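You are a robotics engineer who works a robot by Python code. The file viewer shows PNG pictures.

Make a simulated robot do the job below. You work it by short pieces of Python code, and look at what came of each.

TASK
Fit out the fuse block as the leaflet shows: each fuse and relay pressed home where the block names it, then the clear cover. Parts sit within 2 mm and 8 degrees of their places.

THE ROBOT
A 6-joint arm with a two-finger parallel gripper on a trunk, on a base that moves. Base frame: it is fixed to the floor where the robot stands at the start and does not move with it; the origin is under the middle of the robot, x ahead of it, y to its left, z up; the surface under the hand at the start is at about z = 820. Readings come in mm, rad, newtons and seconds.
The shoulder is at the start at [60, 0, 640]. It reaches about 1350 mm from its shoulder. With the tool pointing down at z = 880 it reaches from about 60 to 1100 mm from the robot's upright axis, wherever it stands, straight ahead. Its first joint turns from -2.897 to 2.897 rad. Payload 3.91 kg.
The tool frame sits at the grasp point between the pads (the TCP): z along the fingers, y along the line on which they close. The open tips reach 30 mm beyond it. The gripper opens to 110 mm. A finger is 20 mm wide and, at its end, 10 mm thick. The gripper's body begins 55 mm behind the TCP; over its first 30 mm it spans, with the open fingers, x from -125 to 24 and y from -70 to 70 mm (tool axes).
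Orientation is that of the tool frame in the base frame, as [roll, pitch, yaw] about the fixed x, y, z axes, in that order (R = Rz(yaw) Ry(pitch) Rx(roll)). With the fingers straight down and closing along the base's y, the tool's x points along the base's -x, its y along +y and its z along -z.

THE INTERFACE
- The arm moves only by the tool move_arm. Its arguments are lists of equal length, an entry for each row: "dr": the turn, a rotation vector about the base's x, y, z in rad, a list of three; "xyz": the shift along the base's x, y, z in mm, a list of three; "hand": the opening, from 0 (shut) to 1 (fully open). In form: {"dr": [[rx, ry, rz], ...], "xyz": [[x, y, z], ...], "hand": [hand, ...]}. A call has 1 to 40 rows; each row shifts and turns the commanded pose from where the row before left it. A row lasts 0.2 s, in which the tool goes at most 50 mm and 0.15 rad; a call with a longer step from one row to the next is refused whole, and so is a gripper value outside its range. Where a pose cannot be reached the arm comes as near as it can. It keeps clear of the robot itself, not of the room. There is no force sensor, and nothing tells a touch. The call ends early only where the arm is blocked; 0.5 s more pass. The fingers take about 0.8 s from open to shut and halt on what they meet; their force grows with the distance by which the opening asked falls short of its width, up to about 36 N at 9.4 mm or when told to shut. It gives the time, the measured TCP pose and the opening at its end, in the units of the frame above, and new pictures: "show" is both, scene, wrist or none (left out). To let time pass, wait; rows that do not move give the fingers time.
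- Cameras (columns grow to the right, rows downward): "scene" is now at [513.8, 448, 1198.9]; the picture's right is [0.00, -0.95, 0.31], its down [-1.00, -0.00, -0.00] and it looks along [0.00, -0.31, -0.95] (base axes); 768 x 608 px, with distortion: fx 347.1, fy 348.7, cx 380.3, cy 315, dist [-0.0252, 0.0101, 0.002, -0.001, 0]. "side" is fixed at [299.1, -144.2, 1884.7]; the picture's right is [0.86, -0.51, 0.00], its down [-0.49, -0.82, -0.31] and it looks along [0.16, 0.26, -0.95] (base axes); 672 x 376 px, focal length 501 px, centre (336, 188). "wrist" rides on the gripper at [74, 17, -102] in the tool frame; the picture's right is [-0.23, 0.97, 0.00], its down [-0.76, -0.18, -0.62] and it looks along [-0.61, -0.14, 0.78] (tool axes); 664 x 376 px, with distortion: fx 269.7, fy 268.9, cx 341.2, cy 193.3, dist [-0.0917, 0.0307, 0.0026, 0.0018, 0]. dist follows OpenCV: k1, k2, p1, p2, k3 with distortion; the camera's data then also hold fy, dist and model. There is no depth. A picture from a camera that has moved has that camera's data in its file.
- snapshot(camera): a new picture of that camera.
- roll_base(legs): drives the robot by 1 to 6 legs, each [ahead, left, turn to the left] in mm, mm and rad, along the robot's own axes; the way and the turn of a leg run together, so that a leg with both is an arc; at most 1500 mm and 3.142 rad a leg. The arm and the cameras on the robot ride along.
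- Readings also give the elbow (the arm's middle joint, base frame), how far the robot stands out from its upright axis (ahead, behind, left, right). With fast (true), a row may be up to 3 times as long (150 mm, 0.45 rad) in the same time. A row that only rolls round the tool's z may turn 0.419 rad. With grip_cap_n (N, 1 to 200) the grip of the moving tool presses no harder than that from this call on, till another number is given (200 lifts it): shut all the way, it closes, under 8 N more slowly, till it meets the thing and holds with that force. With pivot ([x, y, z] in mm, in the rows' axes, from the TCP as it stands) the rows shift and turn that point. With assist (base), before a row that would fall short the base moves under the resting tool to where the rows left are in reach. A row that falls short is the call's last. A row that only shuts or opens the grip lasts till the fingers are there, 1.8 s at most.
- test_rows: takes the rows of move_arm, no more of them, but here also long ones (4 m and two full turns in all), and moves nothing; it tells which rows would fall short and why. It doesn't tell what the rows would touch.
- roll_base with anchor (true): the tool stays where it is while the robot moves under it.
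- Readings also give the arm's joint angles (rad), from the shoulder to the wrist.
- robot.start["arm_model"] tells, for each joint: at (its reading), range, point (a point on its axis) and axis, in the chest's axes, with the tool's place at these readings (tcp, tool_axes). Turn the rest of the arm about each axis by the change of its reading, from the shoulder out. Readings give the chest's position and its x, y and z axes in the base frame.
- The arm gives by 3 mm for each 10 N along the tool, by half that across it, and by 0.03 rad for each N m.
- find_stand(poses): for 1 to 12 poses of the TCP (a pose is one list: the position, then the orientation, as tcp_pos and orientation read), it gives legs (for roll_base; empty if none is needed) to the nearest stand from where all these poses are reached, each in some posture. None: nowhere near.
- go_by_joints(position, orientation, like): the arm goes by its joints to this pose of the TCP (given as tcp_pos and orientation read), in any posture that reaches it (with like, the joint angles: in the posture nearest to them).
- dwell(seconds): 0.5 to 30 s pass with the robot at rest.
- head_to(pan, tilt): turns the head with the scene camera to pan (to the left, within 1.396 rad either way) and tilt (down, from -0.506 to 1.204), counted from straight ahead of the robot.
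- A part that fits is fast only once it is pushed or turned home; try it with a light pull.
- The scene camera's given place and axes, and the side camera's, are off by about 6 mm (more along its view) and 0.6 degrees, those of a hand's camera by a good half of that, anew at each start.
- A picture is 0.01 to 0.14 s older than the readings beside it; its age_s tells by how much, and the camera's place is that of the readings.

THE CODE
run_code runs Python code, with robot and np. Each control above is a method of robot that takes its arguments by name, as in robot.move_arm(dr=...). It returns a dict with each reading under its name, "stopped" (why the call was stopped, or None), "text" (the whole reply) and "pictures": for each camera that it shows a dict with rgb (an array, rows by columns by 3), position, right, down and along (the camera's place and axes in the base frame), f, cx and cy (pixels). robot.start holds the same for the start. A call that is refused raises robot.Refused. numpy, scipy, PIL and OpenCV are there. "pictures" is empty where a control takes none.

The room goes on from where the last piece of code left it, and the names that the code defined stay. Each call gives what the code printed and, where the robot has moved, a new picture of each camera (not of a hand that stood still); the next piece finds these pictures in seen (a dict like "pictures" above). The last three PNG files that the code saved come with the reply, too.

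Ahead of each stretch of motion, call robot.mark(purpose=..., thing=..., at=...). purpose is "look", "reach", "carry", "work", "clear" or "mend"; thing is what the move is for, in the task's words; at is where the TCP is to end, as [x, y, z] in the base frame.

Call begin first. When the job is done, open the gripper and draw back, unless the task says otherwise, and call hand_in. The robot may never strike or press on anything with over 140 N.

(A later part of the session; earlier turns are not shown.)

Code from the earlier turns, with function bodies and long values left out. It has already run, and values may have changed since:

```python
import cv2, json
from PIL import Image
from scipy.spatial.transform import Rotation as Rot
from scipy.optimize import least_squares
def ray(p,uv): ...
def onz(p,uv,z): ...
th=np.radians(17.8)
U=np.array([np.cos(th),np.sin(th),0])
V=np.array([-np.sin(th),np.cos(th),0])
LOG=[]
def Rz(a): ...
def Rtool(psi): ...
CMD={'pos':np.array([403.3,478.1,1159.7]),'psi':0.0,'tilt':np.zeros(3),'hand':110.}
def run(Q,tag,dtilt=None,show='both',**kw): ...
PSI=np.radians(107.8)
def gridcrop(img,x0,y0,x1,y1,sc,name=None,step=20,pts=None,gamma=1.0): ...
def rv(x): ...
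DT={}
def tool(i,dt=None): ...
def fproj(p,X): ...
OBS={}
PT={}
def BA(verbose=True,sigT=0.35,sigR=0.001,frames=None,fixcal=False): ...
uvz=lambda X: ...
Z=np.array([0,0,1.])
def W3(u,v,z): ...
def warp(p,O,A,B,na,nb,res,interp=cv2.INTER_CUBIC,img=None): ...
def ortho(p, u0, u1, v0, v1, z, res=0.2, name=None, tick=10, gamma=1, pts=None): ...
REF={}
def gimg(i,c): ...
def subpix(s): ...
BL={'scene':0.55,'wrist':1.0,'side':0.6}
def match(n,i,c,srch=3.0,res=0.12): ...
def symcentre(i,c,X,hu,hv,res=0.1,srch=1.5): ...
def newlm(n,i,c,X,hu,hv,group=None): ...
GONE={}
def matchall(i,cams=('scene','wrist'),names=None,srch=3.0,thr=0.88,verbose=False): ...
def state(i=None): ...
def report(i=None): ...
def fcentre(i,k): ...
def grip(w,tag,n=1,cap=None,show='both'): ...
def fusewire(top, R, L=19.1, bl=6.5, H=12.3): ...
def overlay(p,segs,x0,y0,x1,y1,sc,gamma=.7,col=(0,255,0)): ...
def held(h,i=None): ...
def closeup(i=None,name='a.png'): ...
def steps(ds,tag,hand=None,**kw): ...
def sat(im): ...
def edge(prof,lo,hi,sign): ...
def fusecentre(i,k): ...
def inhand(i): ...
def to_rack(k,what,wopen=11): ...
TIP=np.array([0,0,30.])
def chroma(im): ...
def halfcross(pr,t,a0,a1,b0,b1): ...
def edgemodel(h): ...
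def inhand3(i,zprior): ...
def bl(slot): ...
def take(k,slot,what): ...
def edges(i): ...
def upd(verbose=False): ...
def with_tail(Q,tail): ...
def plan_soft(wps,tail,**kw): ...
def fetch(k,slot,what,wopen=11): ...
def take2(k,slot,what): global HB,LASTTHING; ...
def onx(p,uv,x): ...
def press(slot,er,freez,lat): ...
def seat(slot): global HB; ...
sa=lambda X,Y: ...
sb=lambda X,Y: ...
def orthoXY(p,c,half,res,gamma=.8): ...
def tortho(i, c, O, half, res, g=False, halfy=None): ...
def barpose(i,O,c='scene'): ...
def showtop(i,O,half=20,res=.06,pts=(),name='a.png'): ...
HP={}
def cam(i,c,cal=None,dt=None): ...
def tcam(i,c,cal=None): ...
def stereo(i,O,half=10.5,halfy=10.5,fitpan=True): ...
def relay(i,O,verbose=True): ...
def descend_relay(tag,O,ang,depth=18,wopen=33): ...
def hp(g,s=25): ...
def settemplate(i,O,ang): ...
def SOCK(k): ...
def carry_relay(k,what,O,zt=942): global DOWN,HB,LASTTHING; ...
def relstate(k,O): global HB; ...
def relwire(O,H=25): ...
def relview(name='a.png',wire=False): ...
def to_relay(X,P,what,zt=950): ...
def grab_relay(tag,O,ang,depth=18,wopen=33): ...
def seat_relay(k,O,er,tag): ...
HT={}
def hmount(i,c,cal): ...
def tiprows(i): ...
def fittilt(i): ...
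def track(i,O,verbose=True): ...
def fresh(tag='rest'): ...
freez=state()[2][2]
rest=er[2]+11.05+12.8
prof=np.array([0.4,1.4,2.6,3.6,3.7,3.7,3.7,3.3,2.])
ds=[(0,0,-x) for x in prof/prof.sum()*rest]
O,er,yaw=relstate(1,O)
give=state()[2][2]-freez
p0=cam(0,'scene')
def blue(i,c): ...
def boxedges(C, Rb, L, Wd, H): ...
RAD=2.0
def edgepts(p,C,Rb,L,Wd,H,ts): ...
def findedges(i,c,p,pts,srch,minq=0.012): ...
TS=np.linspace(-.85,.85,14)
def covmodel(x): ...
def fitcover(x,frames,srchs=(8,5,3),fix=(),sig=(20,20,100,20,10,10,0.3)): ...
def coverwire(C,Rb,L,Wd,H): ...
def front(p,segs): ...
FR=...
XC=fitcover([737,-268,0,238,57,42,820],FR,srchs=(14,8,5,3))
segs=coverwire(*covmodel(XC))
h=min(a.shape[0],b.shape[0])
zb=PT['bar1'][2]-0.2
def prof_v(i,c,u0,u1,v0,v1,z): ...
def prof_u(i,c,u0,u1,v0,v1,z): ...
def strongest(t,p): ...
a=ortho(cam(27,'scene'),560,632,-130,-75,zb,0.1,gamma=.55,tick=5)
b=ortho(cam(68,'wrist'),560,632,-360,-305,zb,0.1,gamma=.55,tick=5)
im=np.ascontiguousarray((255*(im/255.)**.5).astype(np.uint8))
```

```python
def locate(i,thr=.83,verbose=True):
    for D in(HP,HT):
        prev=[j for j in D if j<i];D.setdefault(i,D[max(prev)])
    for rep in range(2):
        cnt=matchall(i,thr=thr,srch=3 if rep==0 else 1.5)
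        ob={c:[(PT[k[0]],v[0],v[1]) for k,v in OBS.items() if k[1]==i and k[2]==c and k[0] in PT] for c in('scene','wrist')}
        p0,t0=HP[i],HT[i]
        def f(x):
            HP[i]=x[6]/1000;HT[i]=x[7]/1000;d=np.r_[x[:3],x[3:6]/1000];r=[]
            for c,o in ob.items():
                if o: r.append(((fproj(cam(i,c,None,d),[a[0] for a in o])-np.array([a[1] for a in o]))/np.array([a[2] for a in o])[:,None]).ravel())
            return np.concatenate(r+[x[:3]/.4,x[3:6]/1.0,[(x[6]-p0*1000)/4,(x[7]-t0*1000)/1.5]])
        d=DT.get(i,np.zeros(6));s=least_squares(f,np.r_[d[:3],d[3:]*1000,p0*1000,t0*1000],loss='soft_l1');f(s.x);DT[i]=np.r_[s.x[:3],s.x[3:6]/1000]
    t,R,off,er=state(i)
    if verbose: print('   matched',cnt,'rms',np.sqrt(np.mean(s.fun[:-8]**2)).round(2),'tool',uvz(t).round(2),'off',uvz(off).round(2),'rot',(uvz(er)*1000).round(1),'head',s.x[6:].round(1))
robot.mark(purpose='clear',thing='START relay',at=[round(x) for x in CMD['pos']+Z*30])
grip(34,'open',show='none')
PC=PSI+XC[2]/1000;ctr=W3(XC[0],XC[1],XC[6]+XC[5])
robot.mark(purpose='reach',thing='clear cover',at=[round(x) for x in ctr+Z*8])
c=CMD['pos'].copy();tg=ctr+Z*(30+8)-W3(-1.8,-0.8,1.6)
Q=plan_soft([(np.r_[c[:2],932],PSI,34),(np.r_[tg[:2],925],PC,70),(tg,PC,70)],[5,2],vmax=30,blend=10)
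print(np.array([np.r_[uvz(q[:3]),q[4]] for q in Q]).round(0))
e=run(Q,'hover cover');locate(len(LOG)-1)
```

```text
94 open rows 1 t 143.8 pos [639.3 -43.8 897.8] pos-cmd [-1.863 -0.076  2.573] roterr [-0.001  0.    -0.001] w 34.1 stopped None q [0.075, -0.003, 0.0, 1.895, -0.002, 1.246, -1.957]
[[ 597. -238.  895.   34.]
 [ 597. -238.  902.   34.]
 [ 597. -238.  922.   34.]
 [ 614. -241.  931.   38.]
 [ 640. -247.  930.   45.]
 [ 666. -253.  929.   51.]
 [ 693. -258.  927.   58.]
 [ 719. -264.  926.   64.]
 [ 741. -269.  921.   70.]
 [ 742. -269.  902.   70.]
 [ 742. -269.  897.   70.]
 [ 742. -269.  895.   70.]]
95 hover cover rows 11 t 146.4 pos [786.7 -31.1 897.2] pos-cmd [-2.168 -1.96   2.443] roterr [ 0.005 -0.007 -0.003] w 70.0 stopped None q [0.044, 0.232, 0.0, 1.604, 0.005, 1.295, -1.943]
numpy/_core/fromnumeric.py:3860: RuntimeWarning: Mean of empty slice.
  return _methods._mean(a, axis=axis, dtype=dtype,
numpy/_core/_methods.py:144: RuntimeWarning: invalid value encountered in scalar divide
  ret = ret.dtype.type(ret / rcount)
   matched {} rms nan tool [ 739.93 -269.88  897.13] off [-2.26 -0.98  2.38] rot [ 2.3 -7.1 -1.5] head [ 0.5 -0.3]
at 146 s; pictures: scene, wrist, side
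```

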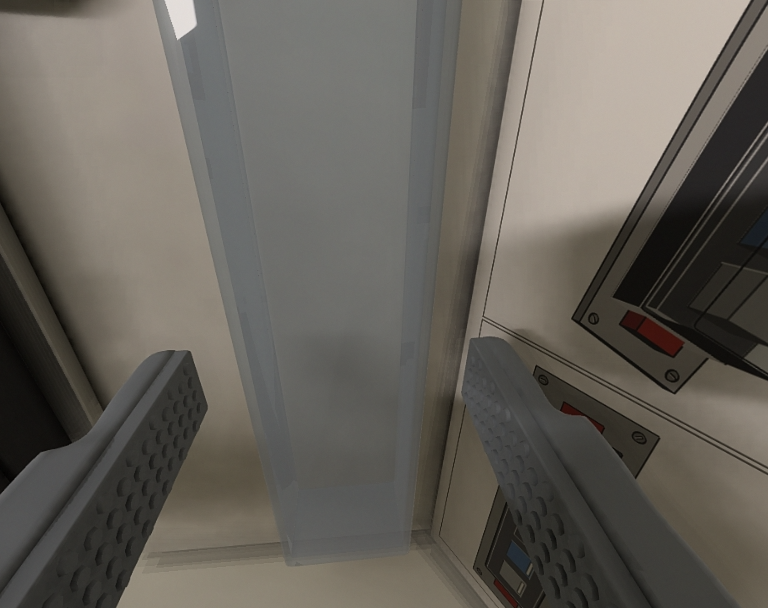

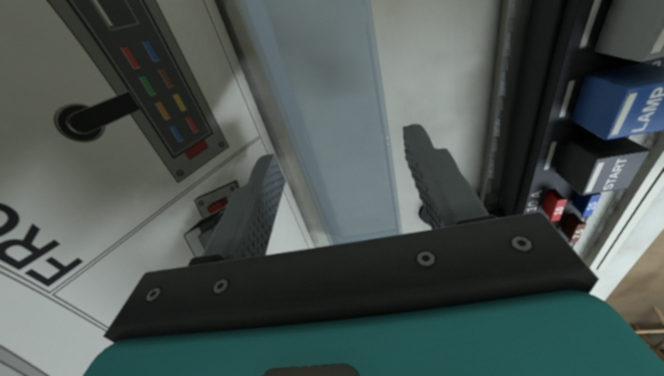

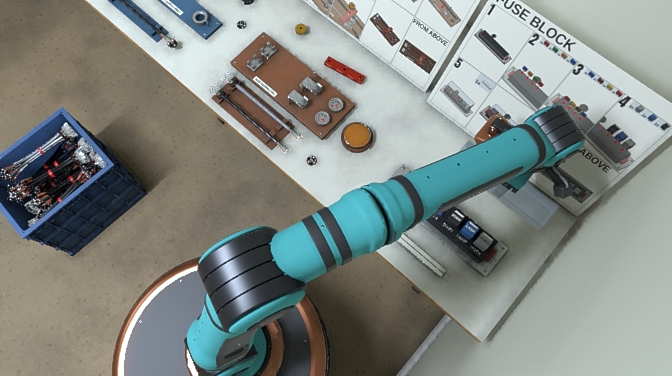

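```python
CL,CW,CH=XC[3],XC[4],XC[5]
def cover_in_tool(i):
    t,R=tool(i);C,Rb,*_=covmodel(XC);return R.T@(C-t),R.T@Rb
TS2=np.linspace(-.95,.95,40)
def fitheld(i,C0,Rb0,sig=(1,1,.5,3,3,6),srchs=(6,3),hs=(3,1.5),verbose=True):
    p0,t0=HP[i],HT[i];x=np.r_[np.zeros(6),p0*1000,t0*1000];x0=x.copy()
    def pose(x): return C0+x[:3],rv(x[3:6]/1000)@Rb0
    for srch in srchs:
        HP[i]=x[6]/1000;HT[i]=x[7]/1000
        O_={c:findedges(i,c,tcam(i,c),edgepts(tcam(i,c),*pose(x),CL,CW,CH,TS2),srch) for c in('scene','wrist')}
        def res(x):
            HP[i]=x[6]/1000;HT[i]=x[7]/1000;r=[]
            for c in O_:
                p=tcam(i,c);P_={k:fproj(p,v) for k,v in edgepts(p,*pose(x),CL,CW,CH,TS2).items()}
                r+=[(P_[k][j]-uv)@n if k in P_ else 0. for k,j,uv,n in O_[c]]
            return np.r_[np.array(r)/0.6,(x-x0)/np.r_[sig,hs]]
        s=least_squares(res,x,loss='cauchy');x=s.x
    r=res(x)[:-8]*.6
    if verbose:
        from collections import Counter
        print('   cover fit d',x.round(2),'n',len(r),'med',np.median(np.abs(r)).round(2),'sd',np.sqrt(np.diag(np.linalg.inv(s.jac.T@s.jac))).round(2))
        keys=[(c,o[0]) for c in O_ for o in O_[c]];print('   ',{k:(sum(q==k for q in keys),round(float(np.median([a for a,q in zip(r,keys) if q==k])),2)) for k in dict.fromkeys(keys)})
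    return pose(x)
def coverview(i,C,Rb,name='a.png',gamma=.8):
    segs=coverwire(C,Rb,CL,CW,CH)
    a=overlay(tcam(i,'scene'),front(tcam(i,'scene'),segs),60,0,560,608,1.5,gamma=gamma);b=overlay(tcam(i,'wrist'),front(tcam(i,'wrist'),segs),180,0,440,260,3.5,gamma=gamma)
    h=min(a.shape[0],b.shape[0]);Image.fromarray(np.hstack([a[:h],b[:h]])).save(name)
i=len(LOG)-1;print(tiprows(i).ravel());C0,Rb0=cover_in_tool(i);print(C0,Rb0)
Ch,Rh=fitheld(i,C0,Rb0);print(Ch);coverview(i,Ch,Rh)
```

```text
[-0.665 93.142 -0.995 85.783]
[-0.002  0.085 76.733] [[-0.001 -1.    -0.002]
 [-1.     0.001 -0.007]
 [ 0.007  0.002 -1.   ]]
   cover fit d [-2.09  0.46 -0.48  1.78  2.4   0.71 -0.48 -0.11] n 162 med 0.2 sd [0.49 0.11 0.12 2.74 1.76 0.45 0.37 1.34]
    {('scene', (0, -1, 1)): (40, 0.01), ('scene', (1, -1, 1)): (33, 0.03), ('scene', (1, 1, 1)): (33, -0.01), ('wrist', (1, -1, 1)): (27, 0.05), ('wrist', (1, 1, 1)): (29, -0.05)}
[-2.091  0.546 76.256]
at 146 s; pictures: a.png
```

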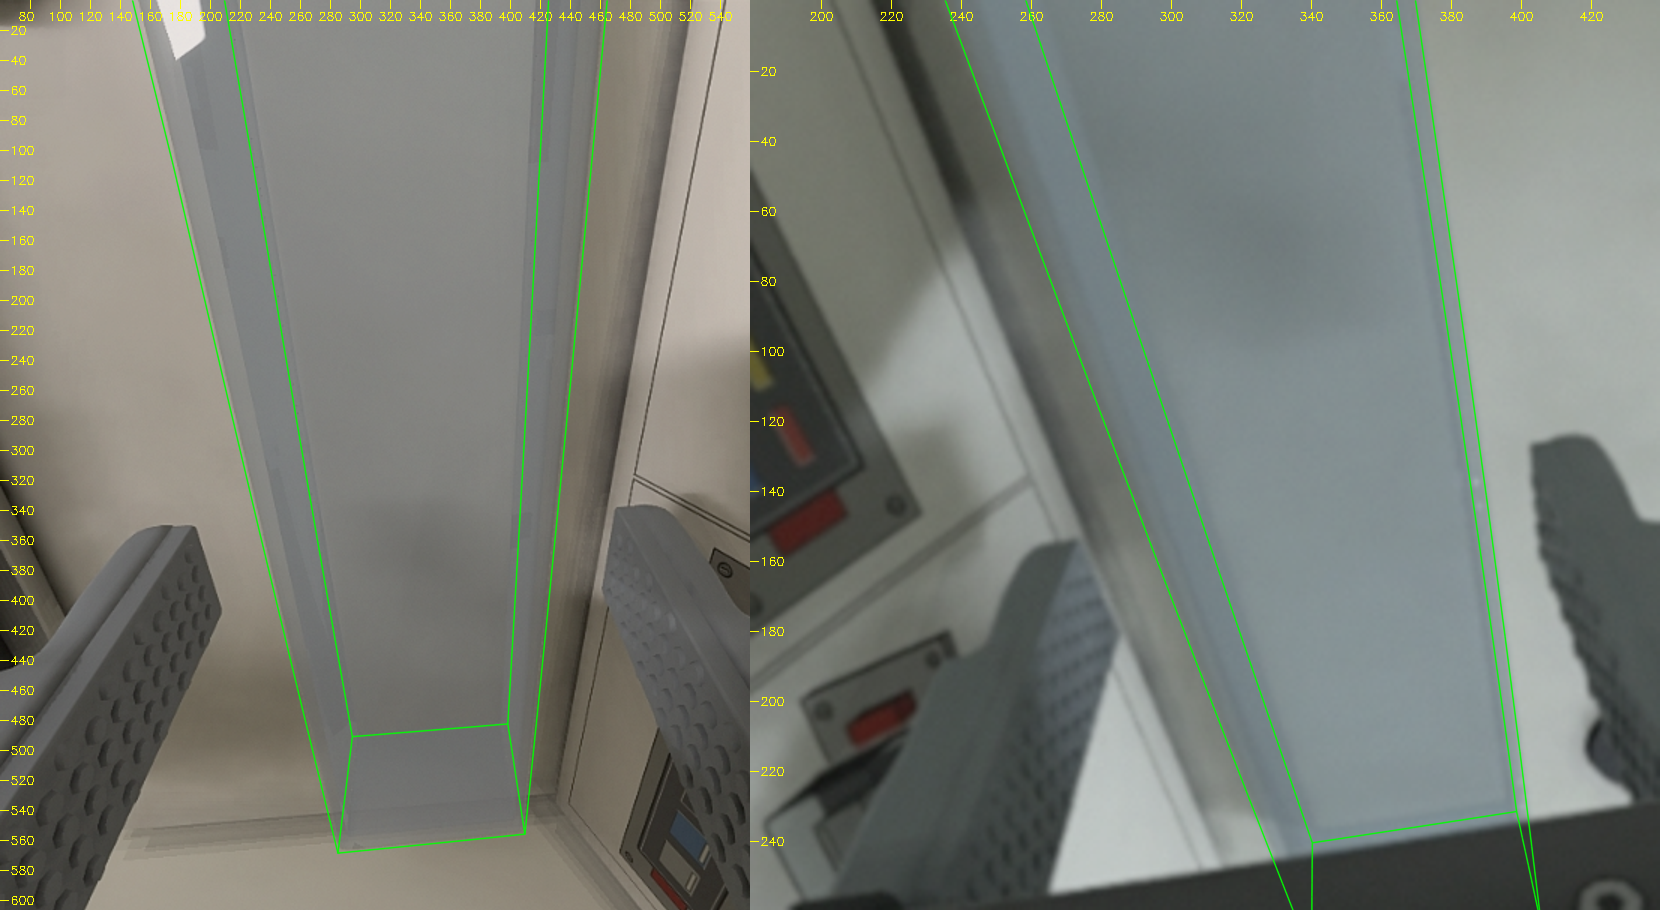

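```python
def edgeres(x,frames,show=True):
    rows={}
    for f in frames:
        p=cam(*f);pts=edgepts(p,*covmodel(x),TS);ob=findedges(*f,p,pts,3)
        for k,j,uv,n in ob:
            X=pts[k][j];rows.setdefault((k,f),[]).append(((fproj(p,X)[0]-uv)@n)*np.linalg.norm(X-p['position'])/p['f'])
    if show:
        for k in sorted({a for a,b in rows}):
            print(k,[(b[0],b[1][0],round(float(np.median(v)),2)) for (a,b),v in rows.items() if a==k and len(v)>4])
    return np.concatenate([np.array(v) for v in rows.values()])
for RAD in(1.0,2.0,3.0,4.0):
    x=fitcover(XC,FR+[(95,'scene'),(95,'wrist'),(92,'scene'),(15,'wrist')],srchs=(4,3));print(RAD,np.mean(np.minimum(np.abs(edgeres(x,FR+[(95,'scene'),(95,'wrist')],False)),1)))
RAD=2.0;edgeres(XC,FR+[(92,'scene'),(95,'scene'),(95,'wrist')]);
gridcrop(LOG[95]['pics']['scene']['rgb'],265,465,435,585,8,'a.png',gamma=1);
```

```text
cover [ 740.281 -269.702   17.18   236.825   56.497   37.946  820.179] n 1196 med px 0.31 sd [0.05 0.04 0.41 0.07 0.07 0.08 0.07]
1.0 0.4119841239442485
cover [ 740.155 -269.559   17.388  237.181   57.069   37.803  820.656] n 1212 med px 0.48 sd [0.05 0.04 0.43 0.07 0.07 0.08 0.07]
2.0 0.4226401092115467
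cover [ 740.175 -269.499   16.494  237.46    57.588   37.81   820.921] n 1200 med px 0.36 sd [0.05 0.03 0.39 0.06 0.08 0.07 0.07]
3.0 0.4270226497588034
cover [ 740.174 -269.426   16.103  237.698   58.131   37.791  821.233] n 1202 med px 0.4 sd [0.05 0.04 0.39 0.06 0.08 0.07 0.07]
4.0 0.439198033708635
(0, -1, 1) [(0, 's', -1.65), (0, 's', -0.57), (2, 's', -0.0), (3, 's', -0.73), (7, 's', -0.22), (18, 's', -0.23), (40, 's', -0.22), (48, 's', -0.23), (68, 's', 0.24), (68, 'w', 0.0), (79, 's', 0.72), (87, 's', 0.19), (92, 's', 0.18), (95, 's', -0.28)]
(0, 1, -1) [(0, 's', -0.85), (2, 's', -0.57), (2, 'w', -0.43), (3, 's', -0.21), (27, 's', 0.15), (34, 's', -0.15), (54, 's', 0.0), (60, 's', -0.17)]
(0, 1, 1) [(0, 's', -0.57), (3, 'w', 0.28), (7, 'w', 0.24)]
(1, -1, -1) [(0, 's', -2.3), (0, 's', -1.16), (2, 's', -0.34), (2, 'w', 0.42), (3, 's', 0.0), (3, 'w', 0.15), (7, 's', 0.18), (7, 'w', 0.21), (18, 's', 0.18), (27, 's', 0.07), (34, 's', 0.0), (40, 's', 0.0), (48, 's', 0.23), (54, 's', 0.0), (60, 's', 0.07), (68, 's', 0.13), (68, 'w', -0.23), (79, 's', -0.38), (87, 's', 0.0), (92, 's', -0.13)]
(1, -1, 1) [(95, 'w', 0.52)]
(1, 1, 1) [(0, 's', -0.93), (0, 's', -1.15), (2, 's', 0.0), (2, 'w', -0.91), (3, 's', -0.48), (7, 's', 0.15), (7, 'w', -0.45), (18, 's', 0.24), (27, 's', 0.49), (34, 's', 0.39), (40, 's', 0.18), (48, 's', -0.28), (54, 's', 0.0), (60, 's', 0.0), (68, 'w', -0.51), (79, 's', 0.5), (87, 's', 0.0), (92, 's', 0.26), (95, 's', -0.4), (95, 'w', -0.33)]
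(2, -1, -1) [(0, 's', -2.22), (0, 's', -0.86), (2, 's', -1.17), (3, 's', -0.86), (7, 's', -0.21), (18, 's', -0.45), (27, 's', -0.73), (34, 's', -1.05), (40, 's', -0.0), (48, 's', -0.35), (54, 's', -0.74), (60, 's', -0.93), (68, 's', 0.38), (68, 'w', 0.0), (79, 's', 0.34), (87, 's', 0.19), (92, 's', 0.0)]
(2, -1, 1) [(0, 's', -0.57), (3, 'w', 0.0), (7, 'w', -0.11)]
(2, 1, 1) [(0, 's', -0.84), (2, 's', -0.28), (2, 'w', -1.67), (18, 's', 0.7), (27, 's', 0.28), (34, 's', 0.15), (54, 's', 0.16), (60, 's', 0.0)]
at 146 s; pictures: a.png
```

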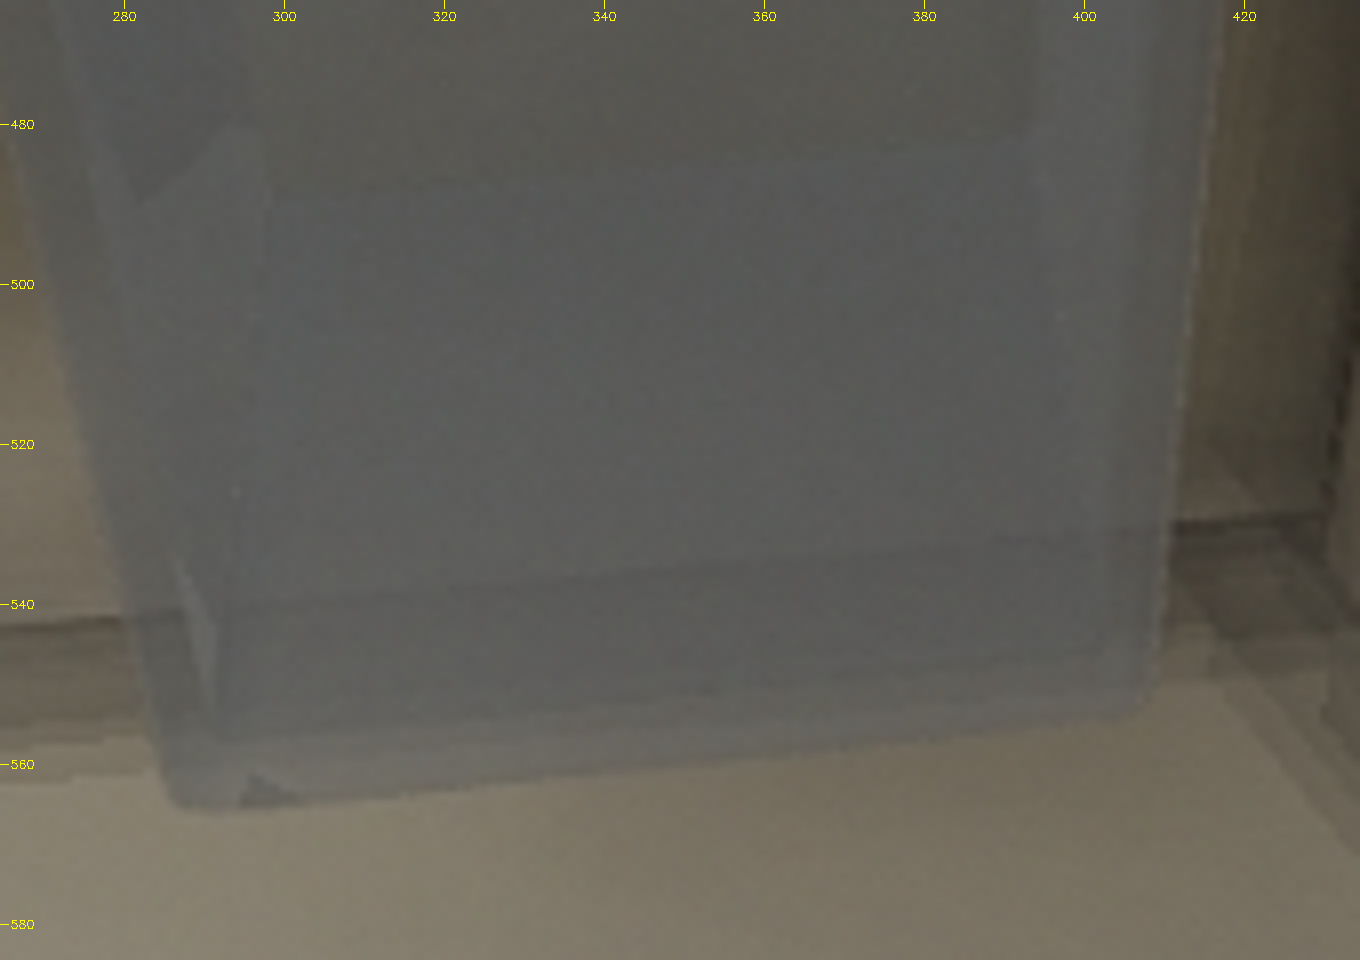

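```python
t,R=tool(95);ctr=W3(740.2,-269.65,858.3);d=ctr-Z*22-held(TIP,95)
tg=CMD['pos']+d
Q=plan_soft([(tg,PC,65)],[5,2],vmax=14)
run(Q,'at cover');i=len(LOG)-1;HP[i]=HP[95];HT[i]=HT[95]
C0,Rb0=cover_in_tool(i);print(C0,Rot.from_matrix(Rb0@np.array([[0,-1,0],[-1,0,0],[0,0,-1.]]).T).as_rotvec()*1000)
Ch,Rh=fitheld(i,C0,Rb0,sig=(.4,1,.4,3,2,6));print(Ch)
if abs(Ch[1])<1.5:
    e=grip(0,'shut cover');i=len(LOG)-1;HP[i]=HP[i-1];HT[i]=HT[i-1];IG=i
    C0,Rb0=cover_in_tool(i);print(C0,Rot.from_matrix(Rb0@np.array([[0,-1,0],[-1,0,0],[0,0,-1.]]).T).as_rotvec()*1000)
    Ch,Rh=fitheld(i,C0,Rb0,sig=(.4,1,.4,3,2,6));print(Ch,tiprows(i).ravel())
```

```text
96 at cover rows 6 t 147.9 pos [788.3 -31.1 865.8] pos-cmd [-0.569 -2.127  1.876] roterr [-0.003 -0.004 -0.002] w 65.0 stopped None q [0.042, 0.246, 0.0, 1.646, -0.002, 1.241, -1.939]
[-1.01   1.068 45.049] [-3.341 -3.88  -0.953]
   cover fit d [-0.06  0.56 -1.16  0.53  7.69  0.39 -1.4   4.59] n 86 med 0.17 sd [0.41 0.11 0.16 3.11 2.01 0.46 0.5  2.05]
    {('scene', (1, -1, 1)): (22, 0.02), ('scene', (1, 1, 1)): (25, 0.0), ('wrist', (0, 1, 1)): (1, 1.71), ('wrist', (1, -1, 1)): (17, 0.07), ('wrist', (1, 1, 1)): (21, 0.05)}
[-1.067  1.629 43.886]
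at 148 s; pictures: scene, wrist, side
```

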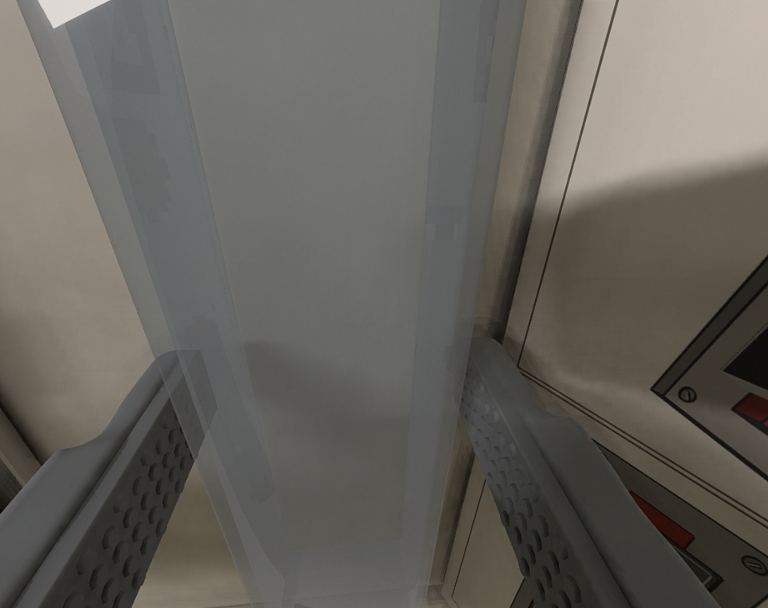

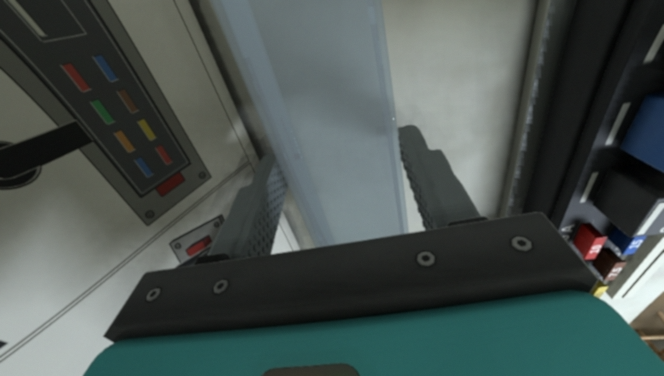

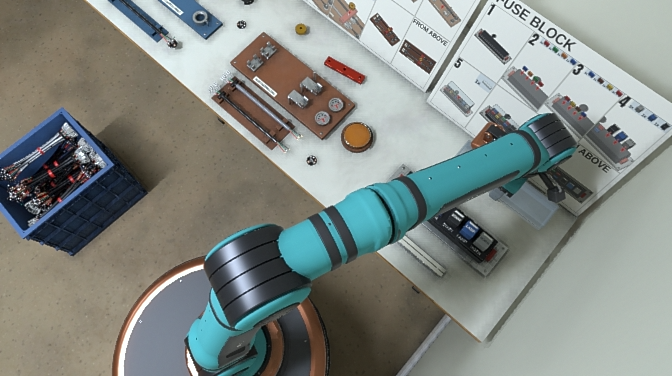

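```python
e=grip(0,'shut cover');IG=len(LOG)-1
for j in(96,IG): HP[j]=HP[95];HT[j]=HT[95]
AX={}
def match(n,i,c,srch=3.0,res=0.12):
    A,B=AX.get(n,(-V,-U));N=np.cross(A,B)
    ri,rc,ruv,hu,hv=REF[n];pr=cam(ri,rc);d=ray(pr,ruv)[0];X=pr['position']+d*((PT[n]-pr['position'])@N)/(d@N);p=cam(i,c);Y=PT[n]
    if n in AX: res=0.2
    cc_=Y-p['position']
    if cc_@p['along']<15 or cc_@p['along']/np.linalg.norm(cc_)<0.55: return None
    uv=fproj(p,Y)[0];h,w=p['rgb'].shape[:2]
    if not(4<uv[0]<w-4 and 4<uv[1]<h-4): return None
    na=2*int(hv/res)+1;nb=2*int(hu/res)+1;m=int(srch/res)
    T,ok=warp(pr,X,A,B,na,nb,res,img=gimg(ri,rc));I,ok=warp(p,Y,A,B,na+2*m,nb+2*m,res,img=gimg(i,c))
    if ok[m:-m,m:-m].mean()<0.98: return None
    def mm(p,X): u=fproj(p,[X,X+B,X+A]);return np.array([1/np.linalg.norm(u[1]-u[0]),1/np.linalg.norm(u[2]-u[0])])
    a=mm(pr,X)*BL[rc];b=mm(p,Y)*BL[c]
    sT=np.sqrt(np.maximum(b*b-a*a,1e-4))/res;sI=np.sqrt(np.maximum(a*a-b*b,1e-4))/res
    T=cv2.GaussianBlur(T,(0,0),sT[1],sigmaY=sT[0]);I=cv2.GaussianBlur(I,(0,0),sI[1],sigmaY=sI[0])
    r=subpix(cv2.matchTemplate(I,T,cv2.TM_CCOEFF_NORMED))
    if r is None: return None
    Xm=Y+A*r[0]*res+B*r[1]*res
    return fproj(p,Xm)[0],r[2],uvz(Xm-Y)[:2]
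UP=U*np.sin(np.radians(28))+Z*np.cos(np.radians(28));NL=np.cross(-V,-UP);L0=W3(795.5,-200,820)
LM=[]
for c,pix in(('scene',[(687,395),(752,410),(756,565),(655,388),(522,372),(668,510)]),('wrist',[(150,215),(203,176),(168,184),(150,168),(76,78),(105,68),(100,112),(140,104),(148,130),(200,246),(178,246),(123,140)])):
    p=cam(96,c)
    for q in pix:
        d=ray(p,q)[0];X=p['position']+d*((L0-p['position'])@NL)/(d@NL);n=f'leaf{len(LM)}';LM.append(n);AX[n]=(-V,-UP);newlm(n,96,c,X,7,7)
fr=[2,3,7,9,12,15,16,18,27,34,40,43,48,54,60,68,70,71,79,81,87,91,92,95,96,97]
print({j:matchall(j,names=LM,thr=.9,srch=7) for j in fr})
BA(verbose=False)
cnt={j:matchall(j,names=LM,thr=.9,srch=2.5) for j in fr};SD=BA(verbose=True)
print([(n,sum(k[0]==n for k in OBS),round(float((PT[n]-L0)@NL),1)) for n in LM])
for j in(95,96,IG): report(j);print(tiprows(j).ravel())
```

```text
97 shut cover rows 1 t 148.9 pos [787.9 -31.  865.9] pos-cmd [-0.969 -2.027  1.976] roterr [-0.003 -0.004 -0.002] w 57.1 stopped None q [0.042, 0.246, 0.0, 1.646, -0.002, 1.241, -1.939]
{2: {'wrist': 2}, 3: {'scene': 2}, 7: {'scene': 3}, 9: {'scene': 2}, 12: {}, 15: {}, 16: {}, 18: {'scene': 6}, 27: {'scene': 8}, 34: {'scene': 5}, 40: {}, 43: {}, 48: {'scene': 2}, 54: {'scene': 4}, 60: {'scene': 3}, 68: {'wrist': 12}, 70: {'wrist': 10}, 71: {'wrist': 9}, 79: {'wrist': 5}, 81: {'wrist': 4}, 87: {'wrist': 3}, 91: {'wrist': 3}, 92: {'wrist': 2}, 95: {'scene': 3, 'wrist': 10}, 96: {'wrist': 2}, 97: {'scene': 4, 'wrist': 14}}
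scene [-2.235  3.608 -9.727] [ 6.16  17.554 -3.112 -1.242] sd [0.144 0.217 0.36 ] [0.38  0.495 0.447 0.467]
wrist [ 0.107 -0.715 -1.918] [ 4.843  3.203 -2.095  4.507] sd [0.158 0.32  0.318] [0.454 0.489 0.464 0.47 ]
side [1.476 1.94  0.406] [ 1.233 -4.982 -3.088 -0.155] sd [3.887 3.964 3.331] [3.524 3.508 1.642 2.819]
fing [ 9.335 29.935  0.952] [-0.7  0.1 -0.6 -0.1 -0.5 -0.1 -0.2 -0.1  0.4 -0.5  1.7 -0.8  0.5  2.1 -0.1  1.3 -0.1  0.3  0.4 -0.1  1.  -0.8  0.4 -0.8]
rms [(89, 'scene', 5, 0.13), (89, 'wrist', 4, 0.32), (90, 'scene', 5, 0.13), (90, 'wrist', 4, 0.32), (91, 'scene', 4, 0.15), (91, 'wrist', 7, 0.51), (92, 'scene', 4, 0.2), (92, 'wrist', 6, 0.42), (96, 'scene', 2, 0.08), (96, 'wrist', 14, 0.1), (95, 'scene', 3, 0.07), (95, 'wrist', 10, 0.06), (97, 'scene', 4, 0.09), (97, 'wrist', 14, 0.11)]
dT 90 [ 0.377 -0.136 -0.107] [-0.058 -0.361  0.34 ]
dT 91 [0.015 0.092 0.499] [ 0.27  -0.284  0.015]
dT 92 [-0.031 -0.124 -0.112] [-0.089 -0.206  0.318]
dT 95 [0.01  0.557 0.495] [ 0.098 -0.337  0.404]
dT 96 [-0.129  0.517  0.039] [ 0.703  0.155 -0.393]
dT 97 [-0.226  0.515  0.012] [ 0.438  0.036 -0.053]
[('leaf0', 15, -3.4), ('leaf1', 1, -0.0), ('leaf2', 1, 0.0), ('leaf3', 16, -3.4), ('leaf4', 1, 0.0), ('leaf5', 1, -0.0), ('leaf6', 7, -2.6), ('leaf7', 15, -3.5), ('leaf8', 10, -3.0), ('leaf9', 7, -2.9), ('leaf10', 4, -2.7), ('leaf11', 11, -3.1), ('leaf12', 5, -2.7), ('leaf13', 14, -3.2), ('leaf14', 11, -3.2), ('leaf15', 5, -5.5), ('leaf16', 7, -2.4), ('leaf17', 7, -2.8)]
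tool uvz [ 740.114 -269.351  897.628] tip [ 740.339 -269.281  867.629] off uvz [-2.082 -0.453  2.871] roterr(u,v,z) mrad [ 2.33  -7.474 -1.059]
[-0.493 93.142 -1.064 87.997]
tool uvz [ 741.362 -269.987  865.497] tip [ 741.466 -270.081  835.497] off uvz [-0.886 -1.247  1.573] roterr(u,v,z) mrad [-3.108 -3.471 -1.348]
[-0.703 14.945 -1.292  9.274]
tool uvz [ 740.93  -269.758  865.5  ] tip [ 741.021 -269.863  835.501] off uvz [-1.318 -1.018  1.577] roterr(u,v,z) mrad [-3.514 -3.052 -1.077]
[-0.702 15.76  -1.29   1.254]
at 149 s; pictures: scene, wrist, side
```

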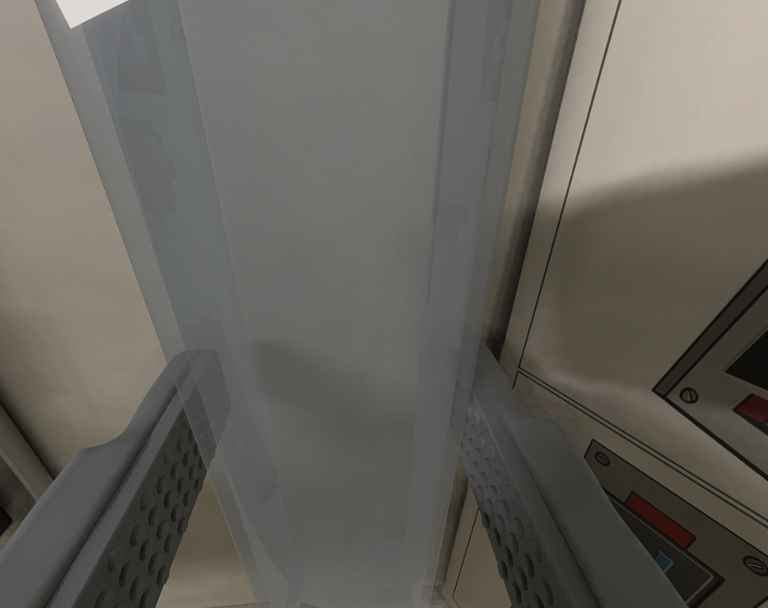

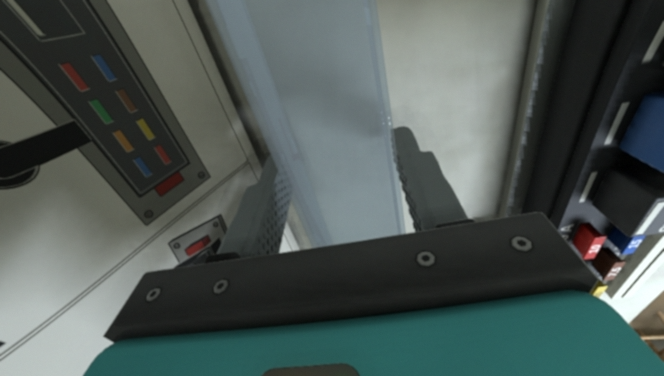

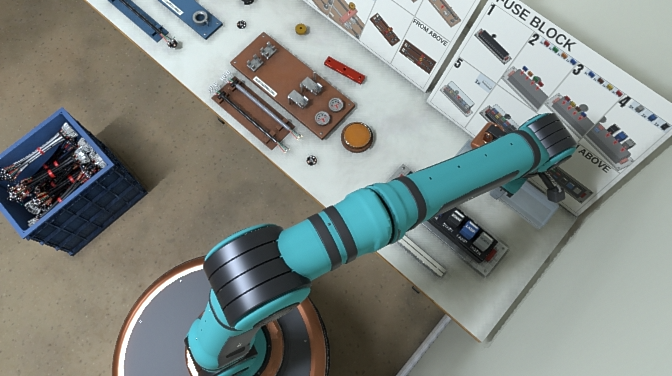

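```python
RAD=1.5
XC=fitcover(XC,FR[2:]+[(92,'scene'),(95,'scene'),(95,'wrist'),(71,'scene'),(71,'wrist')],srchs=(4,3));CL,CW,CH=XC[3:6]
RB0=np.array([[0,-1,0],[-1,0,0],[0,0,-1.]])
C0,Rb0=cover_in_tool(IG);print('from world',C0,Rot.from_matrix(Rb0@RB0.T).as_rotvec()*1000)
Ch,Rh=fitheld(IG,C0,Rb0,sig=(.2,2,.15,3,.7,8),hs=(2,.5));print('in hand',Ch,Rot.from_matrix(Rh@RB0.T).as_rotvec()*1000)
zb=PT['bar1'][2]-0.2
re_=[strongest(*prof_v(i,'scene',580,610,-337,-330,zb))[0] for i in(2,15,16,52)];le_=[strongest(*prof_v(i,'scene',574,620,-103,-99.5,zb))[0] for i in(27,29,34,54,60)]
fs=[strongest(*prof_u(i,'scene',619,626,a,b,zb))[0] for i,a,b in((48,-140,-110),(54,-140,-110),(15,-330,-300),(52,-330,-300))]
print(re_,le_,fs,[uvz(PT[n]).round(2) for n in('far1','near1','far4','near4','sock1b','sock2b','sock3b','bar1','bar3')])
coverview(IG,Ch,Rh)
```

```text
cover [ 740.309 -269.776   17.067  237.175   56.997   37.813  820.394] n 1105 med px 0.29 sd [0.04 0.03 0.36 0.05 0.06 0.07 0.07]
from world [-0.152  0.756 45.104] [-2.992 -3.565 -1.448]
   cover fit d [ 0.   -1.82 -0.9  29.05  1.96  0.92  0.58 -0.09] n 81 med 0.19 sd [ 0.2   0.37  0.08 12.14  1.    0.46  0.78  0.5 ]
    {('scene', (1, -1, 1)): (21, -0.02), ('scene', (1, 1, 1)): (22, -0.05), ('wrist', (1, -1, 1)): (19, -0.02), ('wrist', (1, 1, 1)): (19, 0.06)}
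in hand [-0.152 -1.06  44.209] [26.059 -1.586 -0.578]
[-333.75, -333.85, -333.95, -334.0] [-102.15, -102.15, -102.05, -101.75, -102.1] [622.0, 622.0, 622.15, 622.2] [array([ 606.76, -120.86,  860.04]), array([ 585.72, -120.87,  860.1 ]), array([ 606.74, -201.89,  860.13]), array([ 585.74, -201.93,  860.15]), array([ 596.16, -238.87,  860.28]), array([ 596.08, -274.88,  860.33]), array([ 596.01, -310.8 ,  860.34]), array([ 614.81, -238.93,  859.89]), array([ 614.74, -310.73,  859.98])]
at 149 s; pictures: a.png
```

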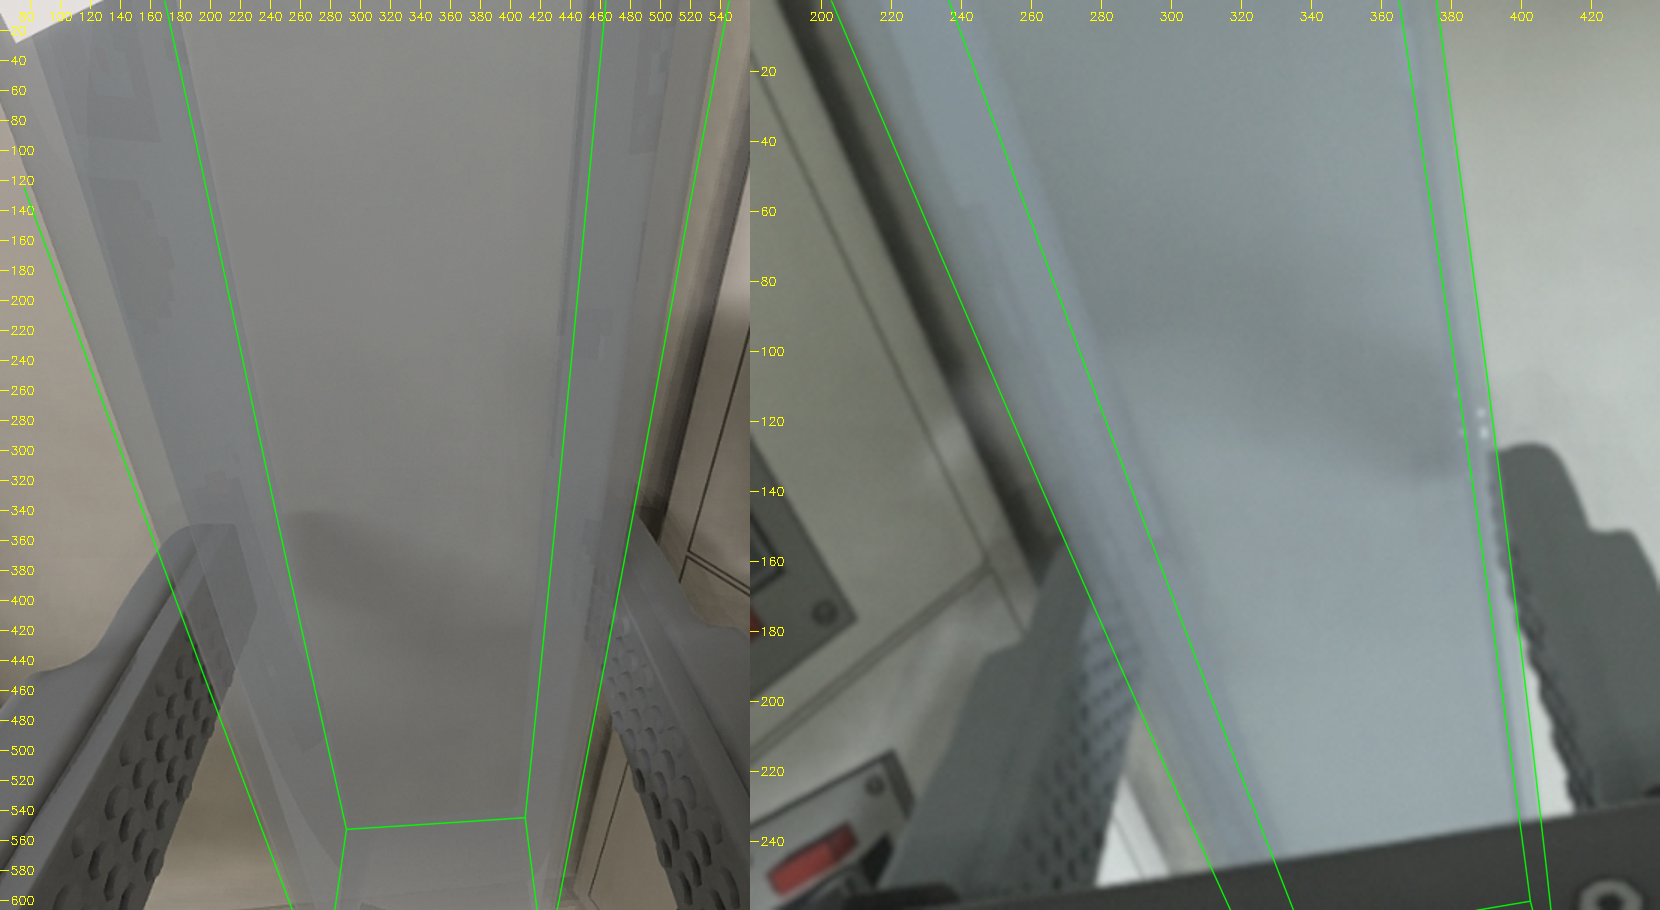

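```python
CH_=np.array([-0.15,-0.15,45.1]);RH_=rv(np.array([0,-3.5,-0.6])/1000)@RB0
BLK=W3(596.22,-217.95,zb)
def covstate(i=None):
    i=len(LOG)-1 if i is None else i
    t,R=tool(i);C=t+R@CH_;Rb=R@RH_;rot=uvz(Rot.from_matrix(Rb@Rz(th).T).as_rotvec())
    cs={n:uvz(C+Rb@np.array([a*26.5,b*116.5,0])-(BLK+U*a*26.5+V*b*116.5)).round(2) for n,a,b in(('NL',-1,1),('FL',1,1),('NR',-1,-1),('FR',1,-1))}
    er=uvz(C-BLK);print('   rim-step',er.round(2),'rot mrad',(rot*1000).round(1),cs);return er,rot
robot.mark(purpose='carry',thing='clear cover',at=[round(x) for x in BLK+Z*37])
tgt=BLK+Z*3.5-Rtool(PSI)@CH_-W3(-1.6,-0.6,1.7);c=CMD['pos'].copy()
Q=plan_soft([(np.r_[c[:2],946],PC,0),(np.r_[tgt[:2],948],PSI,0),(tgt,PSI,0)],[8,5,3,1.5],vmax=26,blend=9)
print(np.array([uvz(q[:3]) for q in Q]).round(0).tolist())
e=run(Q,'over block');locate(len(LOG)-1,thr=.8);er,rot=covstate()
```

```text
[[742.0, -269.0, 864.0], [742.0, -269.0, 870.0], [742.0, -269.0, 889.0], [742.0, -269.0, 914.0], [742.0, -269.0, 939.0], [725.0, -263.0, 946.0], [701.0, -254.0, 947.0], [677.0, -246.0, 947.0], [654.0, -237.0, 947.0], [630.0, -229.0, 948.0], [606.0, -220.0, 948.0], [598.0, -217.0, 932.0], [598.0, -217.0, 924.0], [598.0, -217.0, 916.0], [598.0, -217.0, 911.0], [598.0, -217.0, 908.0], [598.0, -217.0, 907.0]]
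98 over block rows 16 t 152.4 pos [634.7 -24.8 908.8] pos-cmd [-0.848 -0.417  2.211] roterr [-0.003 -0.005 -0.001] w 57.1 stopped None q [0.042, -0.021, 0.0, 1.892, -0.002, 1.264, -1.922]
   matched {'scene': 14, 'wrist': 7} rms 1.04 tool [ 596.31 -217.    908.5 ] off [-1.36  0.5   1.91] rot [-3.9 -5.3 -1.4] head [ 0.1 -0.9]
   rim-step [0.48 0.92 3.71] rot mrad [-0.4 -5.3 -0.8] {'NL': array([0.57, 0.94, 3.52]), 'FL': array([0.57, 0.9 , 3.8 ]), 'NR': array([0.39, 0.94, 3.62]), 'FR': array([0.39, 0.9 , 3.9 ])}
at 152 s; pictures: scene, wrist, side
```

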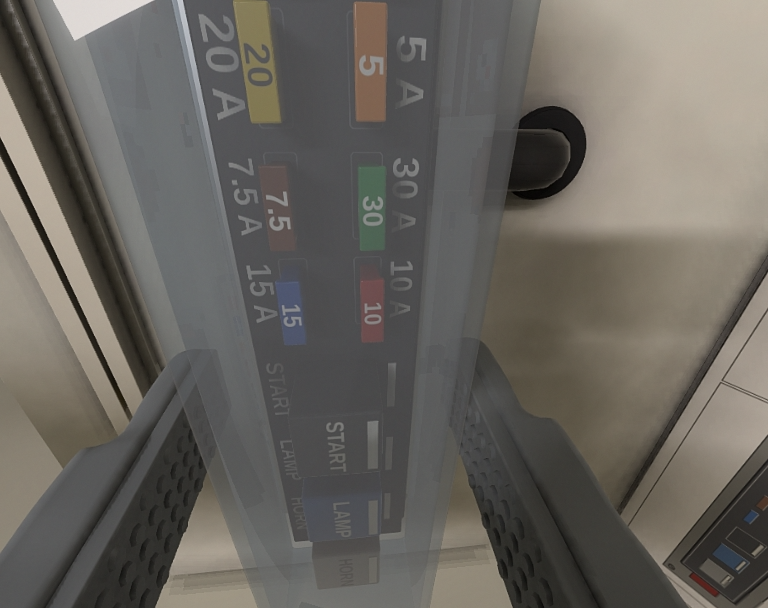

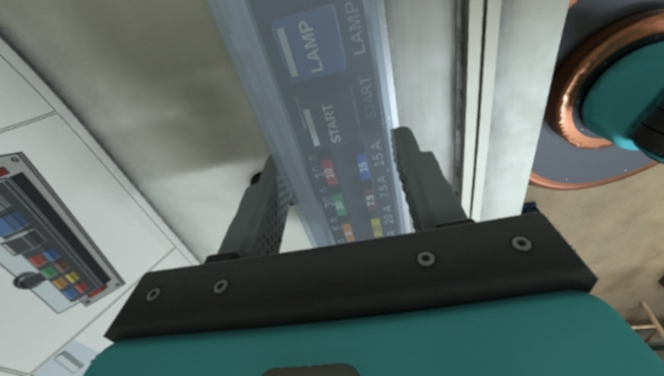

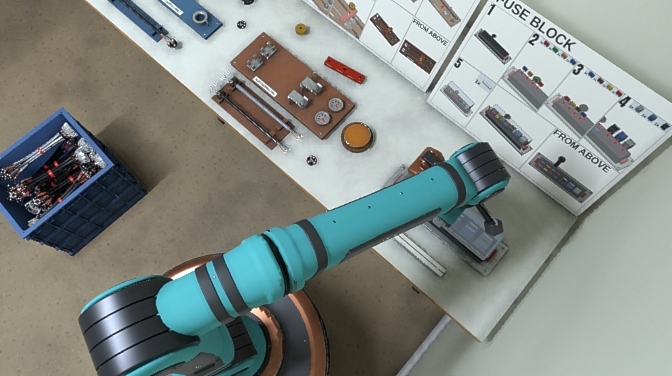

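```python
def rimsegs(hw=26.5,hl=116.5):
    c=[CH_+RH_@np.array([a*hw,b*hl,0]) for a,b in((-1,-1),(1,-1),(1,1),(-1,1))];s=[]
    for k in range(4):
        a,b=c[k],c[(k+1)%4];t=np.linspace(0,1,41);s+=[(a+(b-a)*x,a+(b-a)*y) for x,y in list(zip(t[:-1],t[1:]))[::4]]
    return s
def stretch(im):
    lo,hi=np.percentile(im,1),np.percentile(im,99.5);return np.clip((im.astype(np.float32)-lo)/(hi-lo)*255,0,255).astype(np.uint8)
def rimview(i,name='a.png'):
    p=dict(tcam(i,'scene'));rgb=p['rgb'].copy();rgb[480:590,265:435]=stretch(rgb[480:590,265:435]);rgb[0:110,160:470]=stretch(rgb[0:110,160:470]);p['rgb']=rgb
    a=overlay(p,front(p,rimsegs()),265,480,435,590,7.3,gamma=1);b=overlay(p,front(p,rimsegs()),160,0,470,110,4,gamma=1)
    w=min(a.shape[1],b.shape[1]);Image.fromarray(np.vstack([b[:,:w],a[:,:w]])).save(name)
rimview(98,'a.png');rimview(97,'b.png')
```

```text
at 152 s; pictures: a.png, b.png
```

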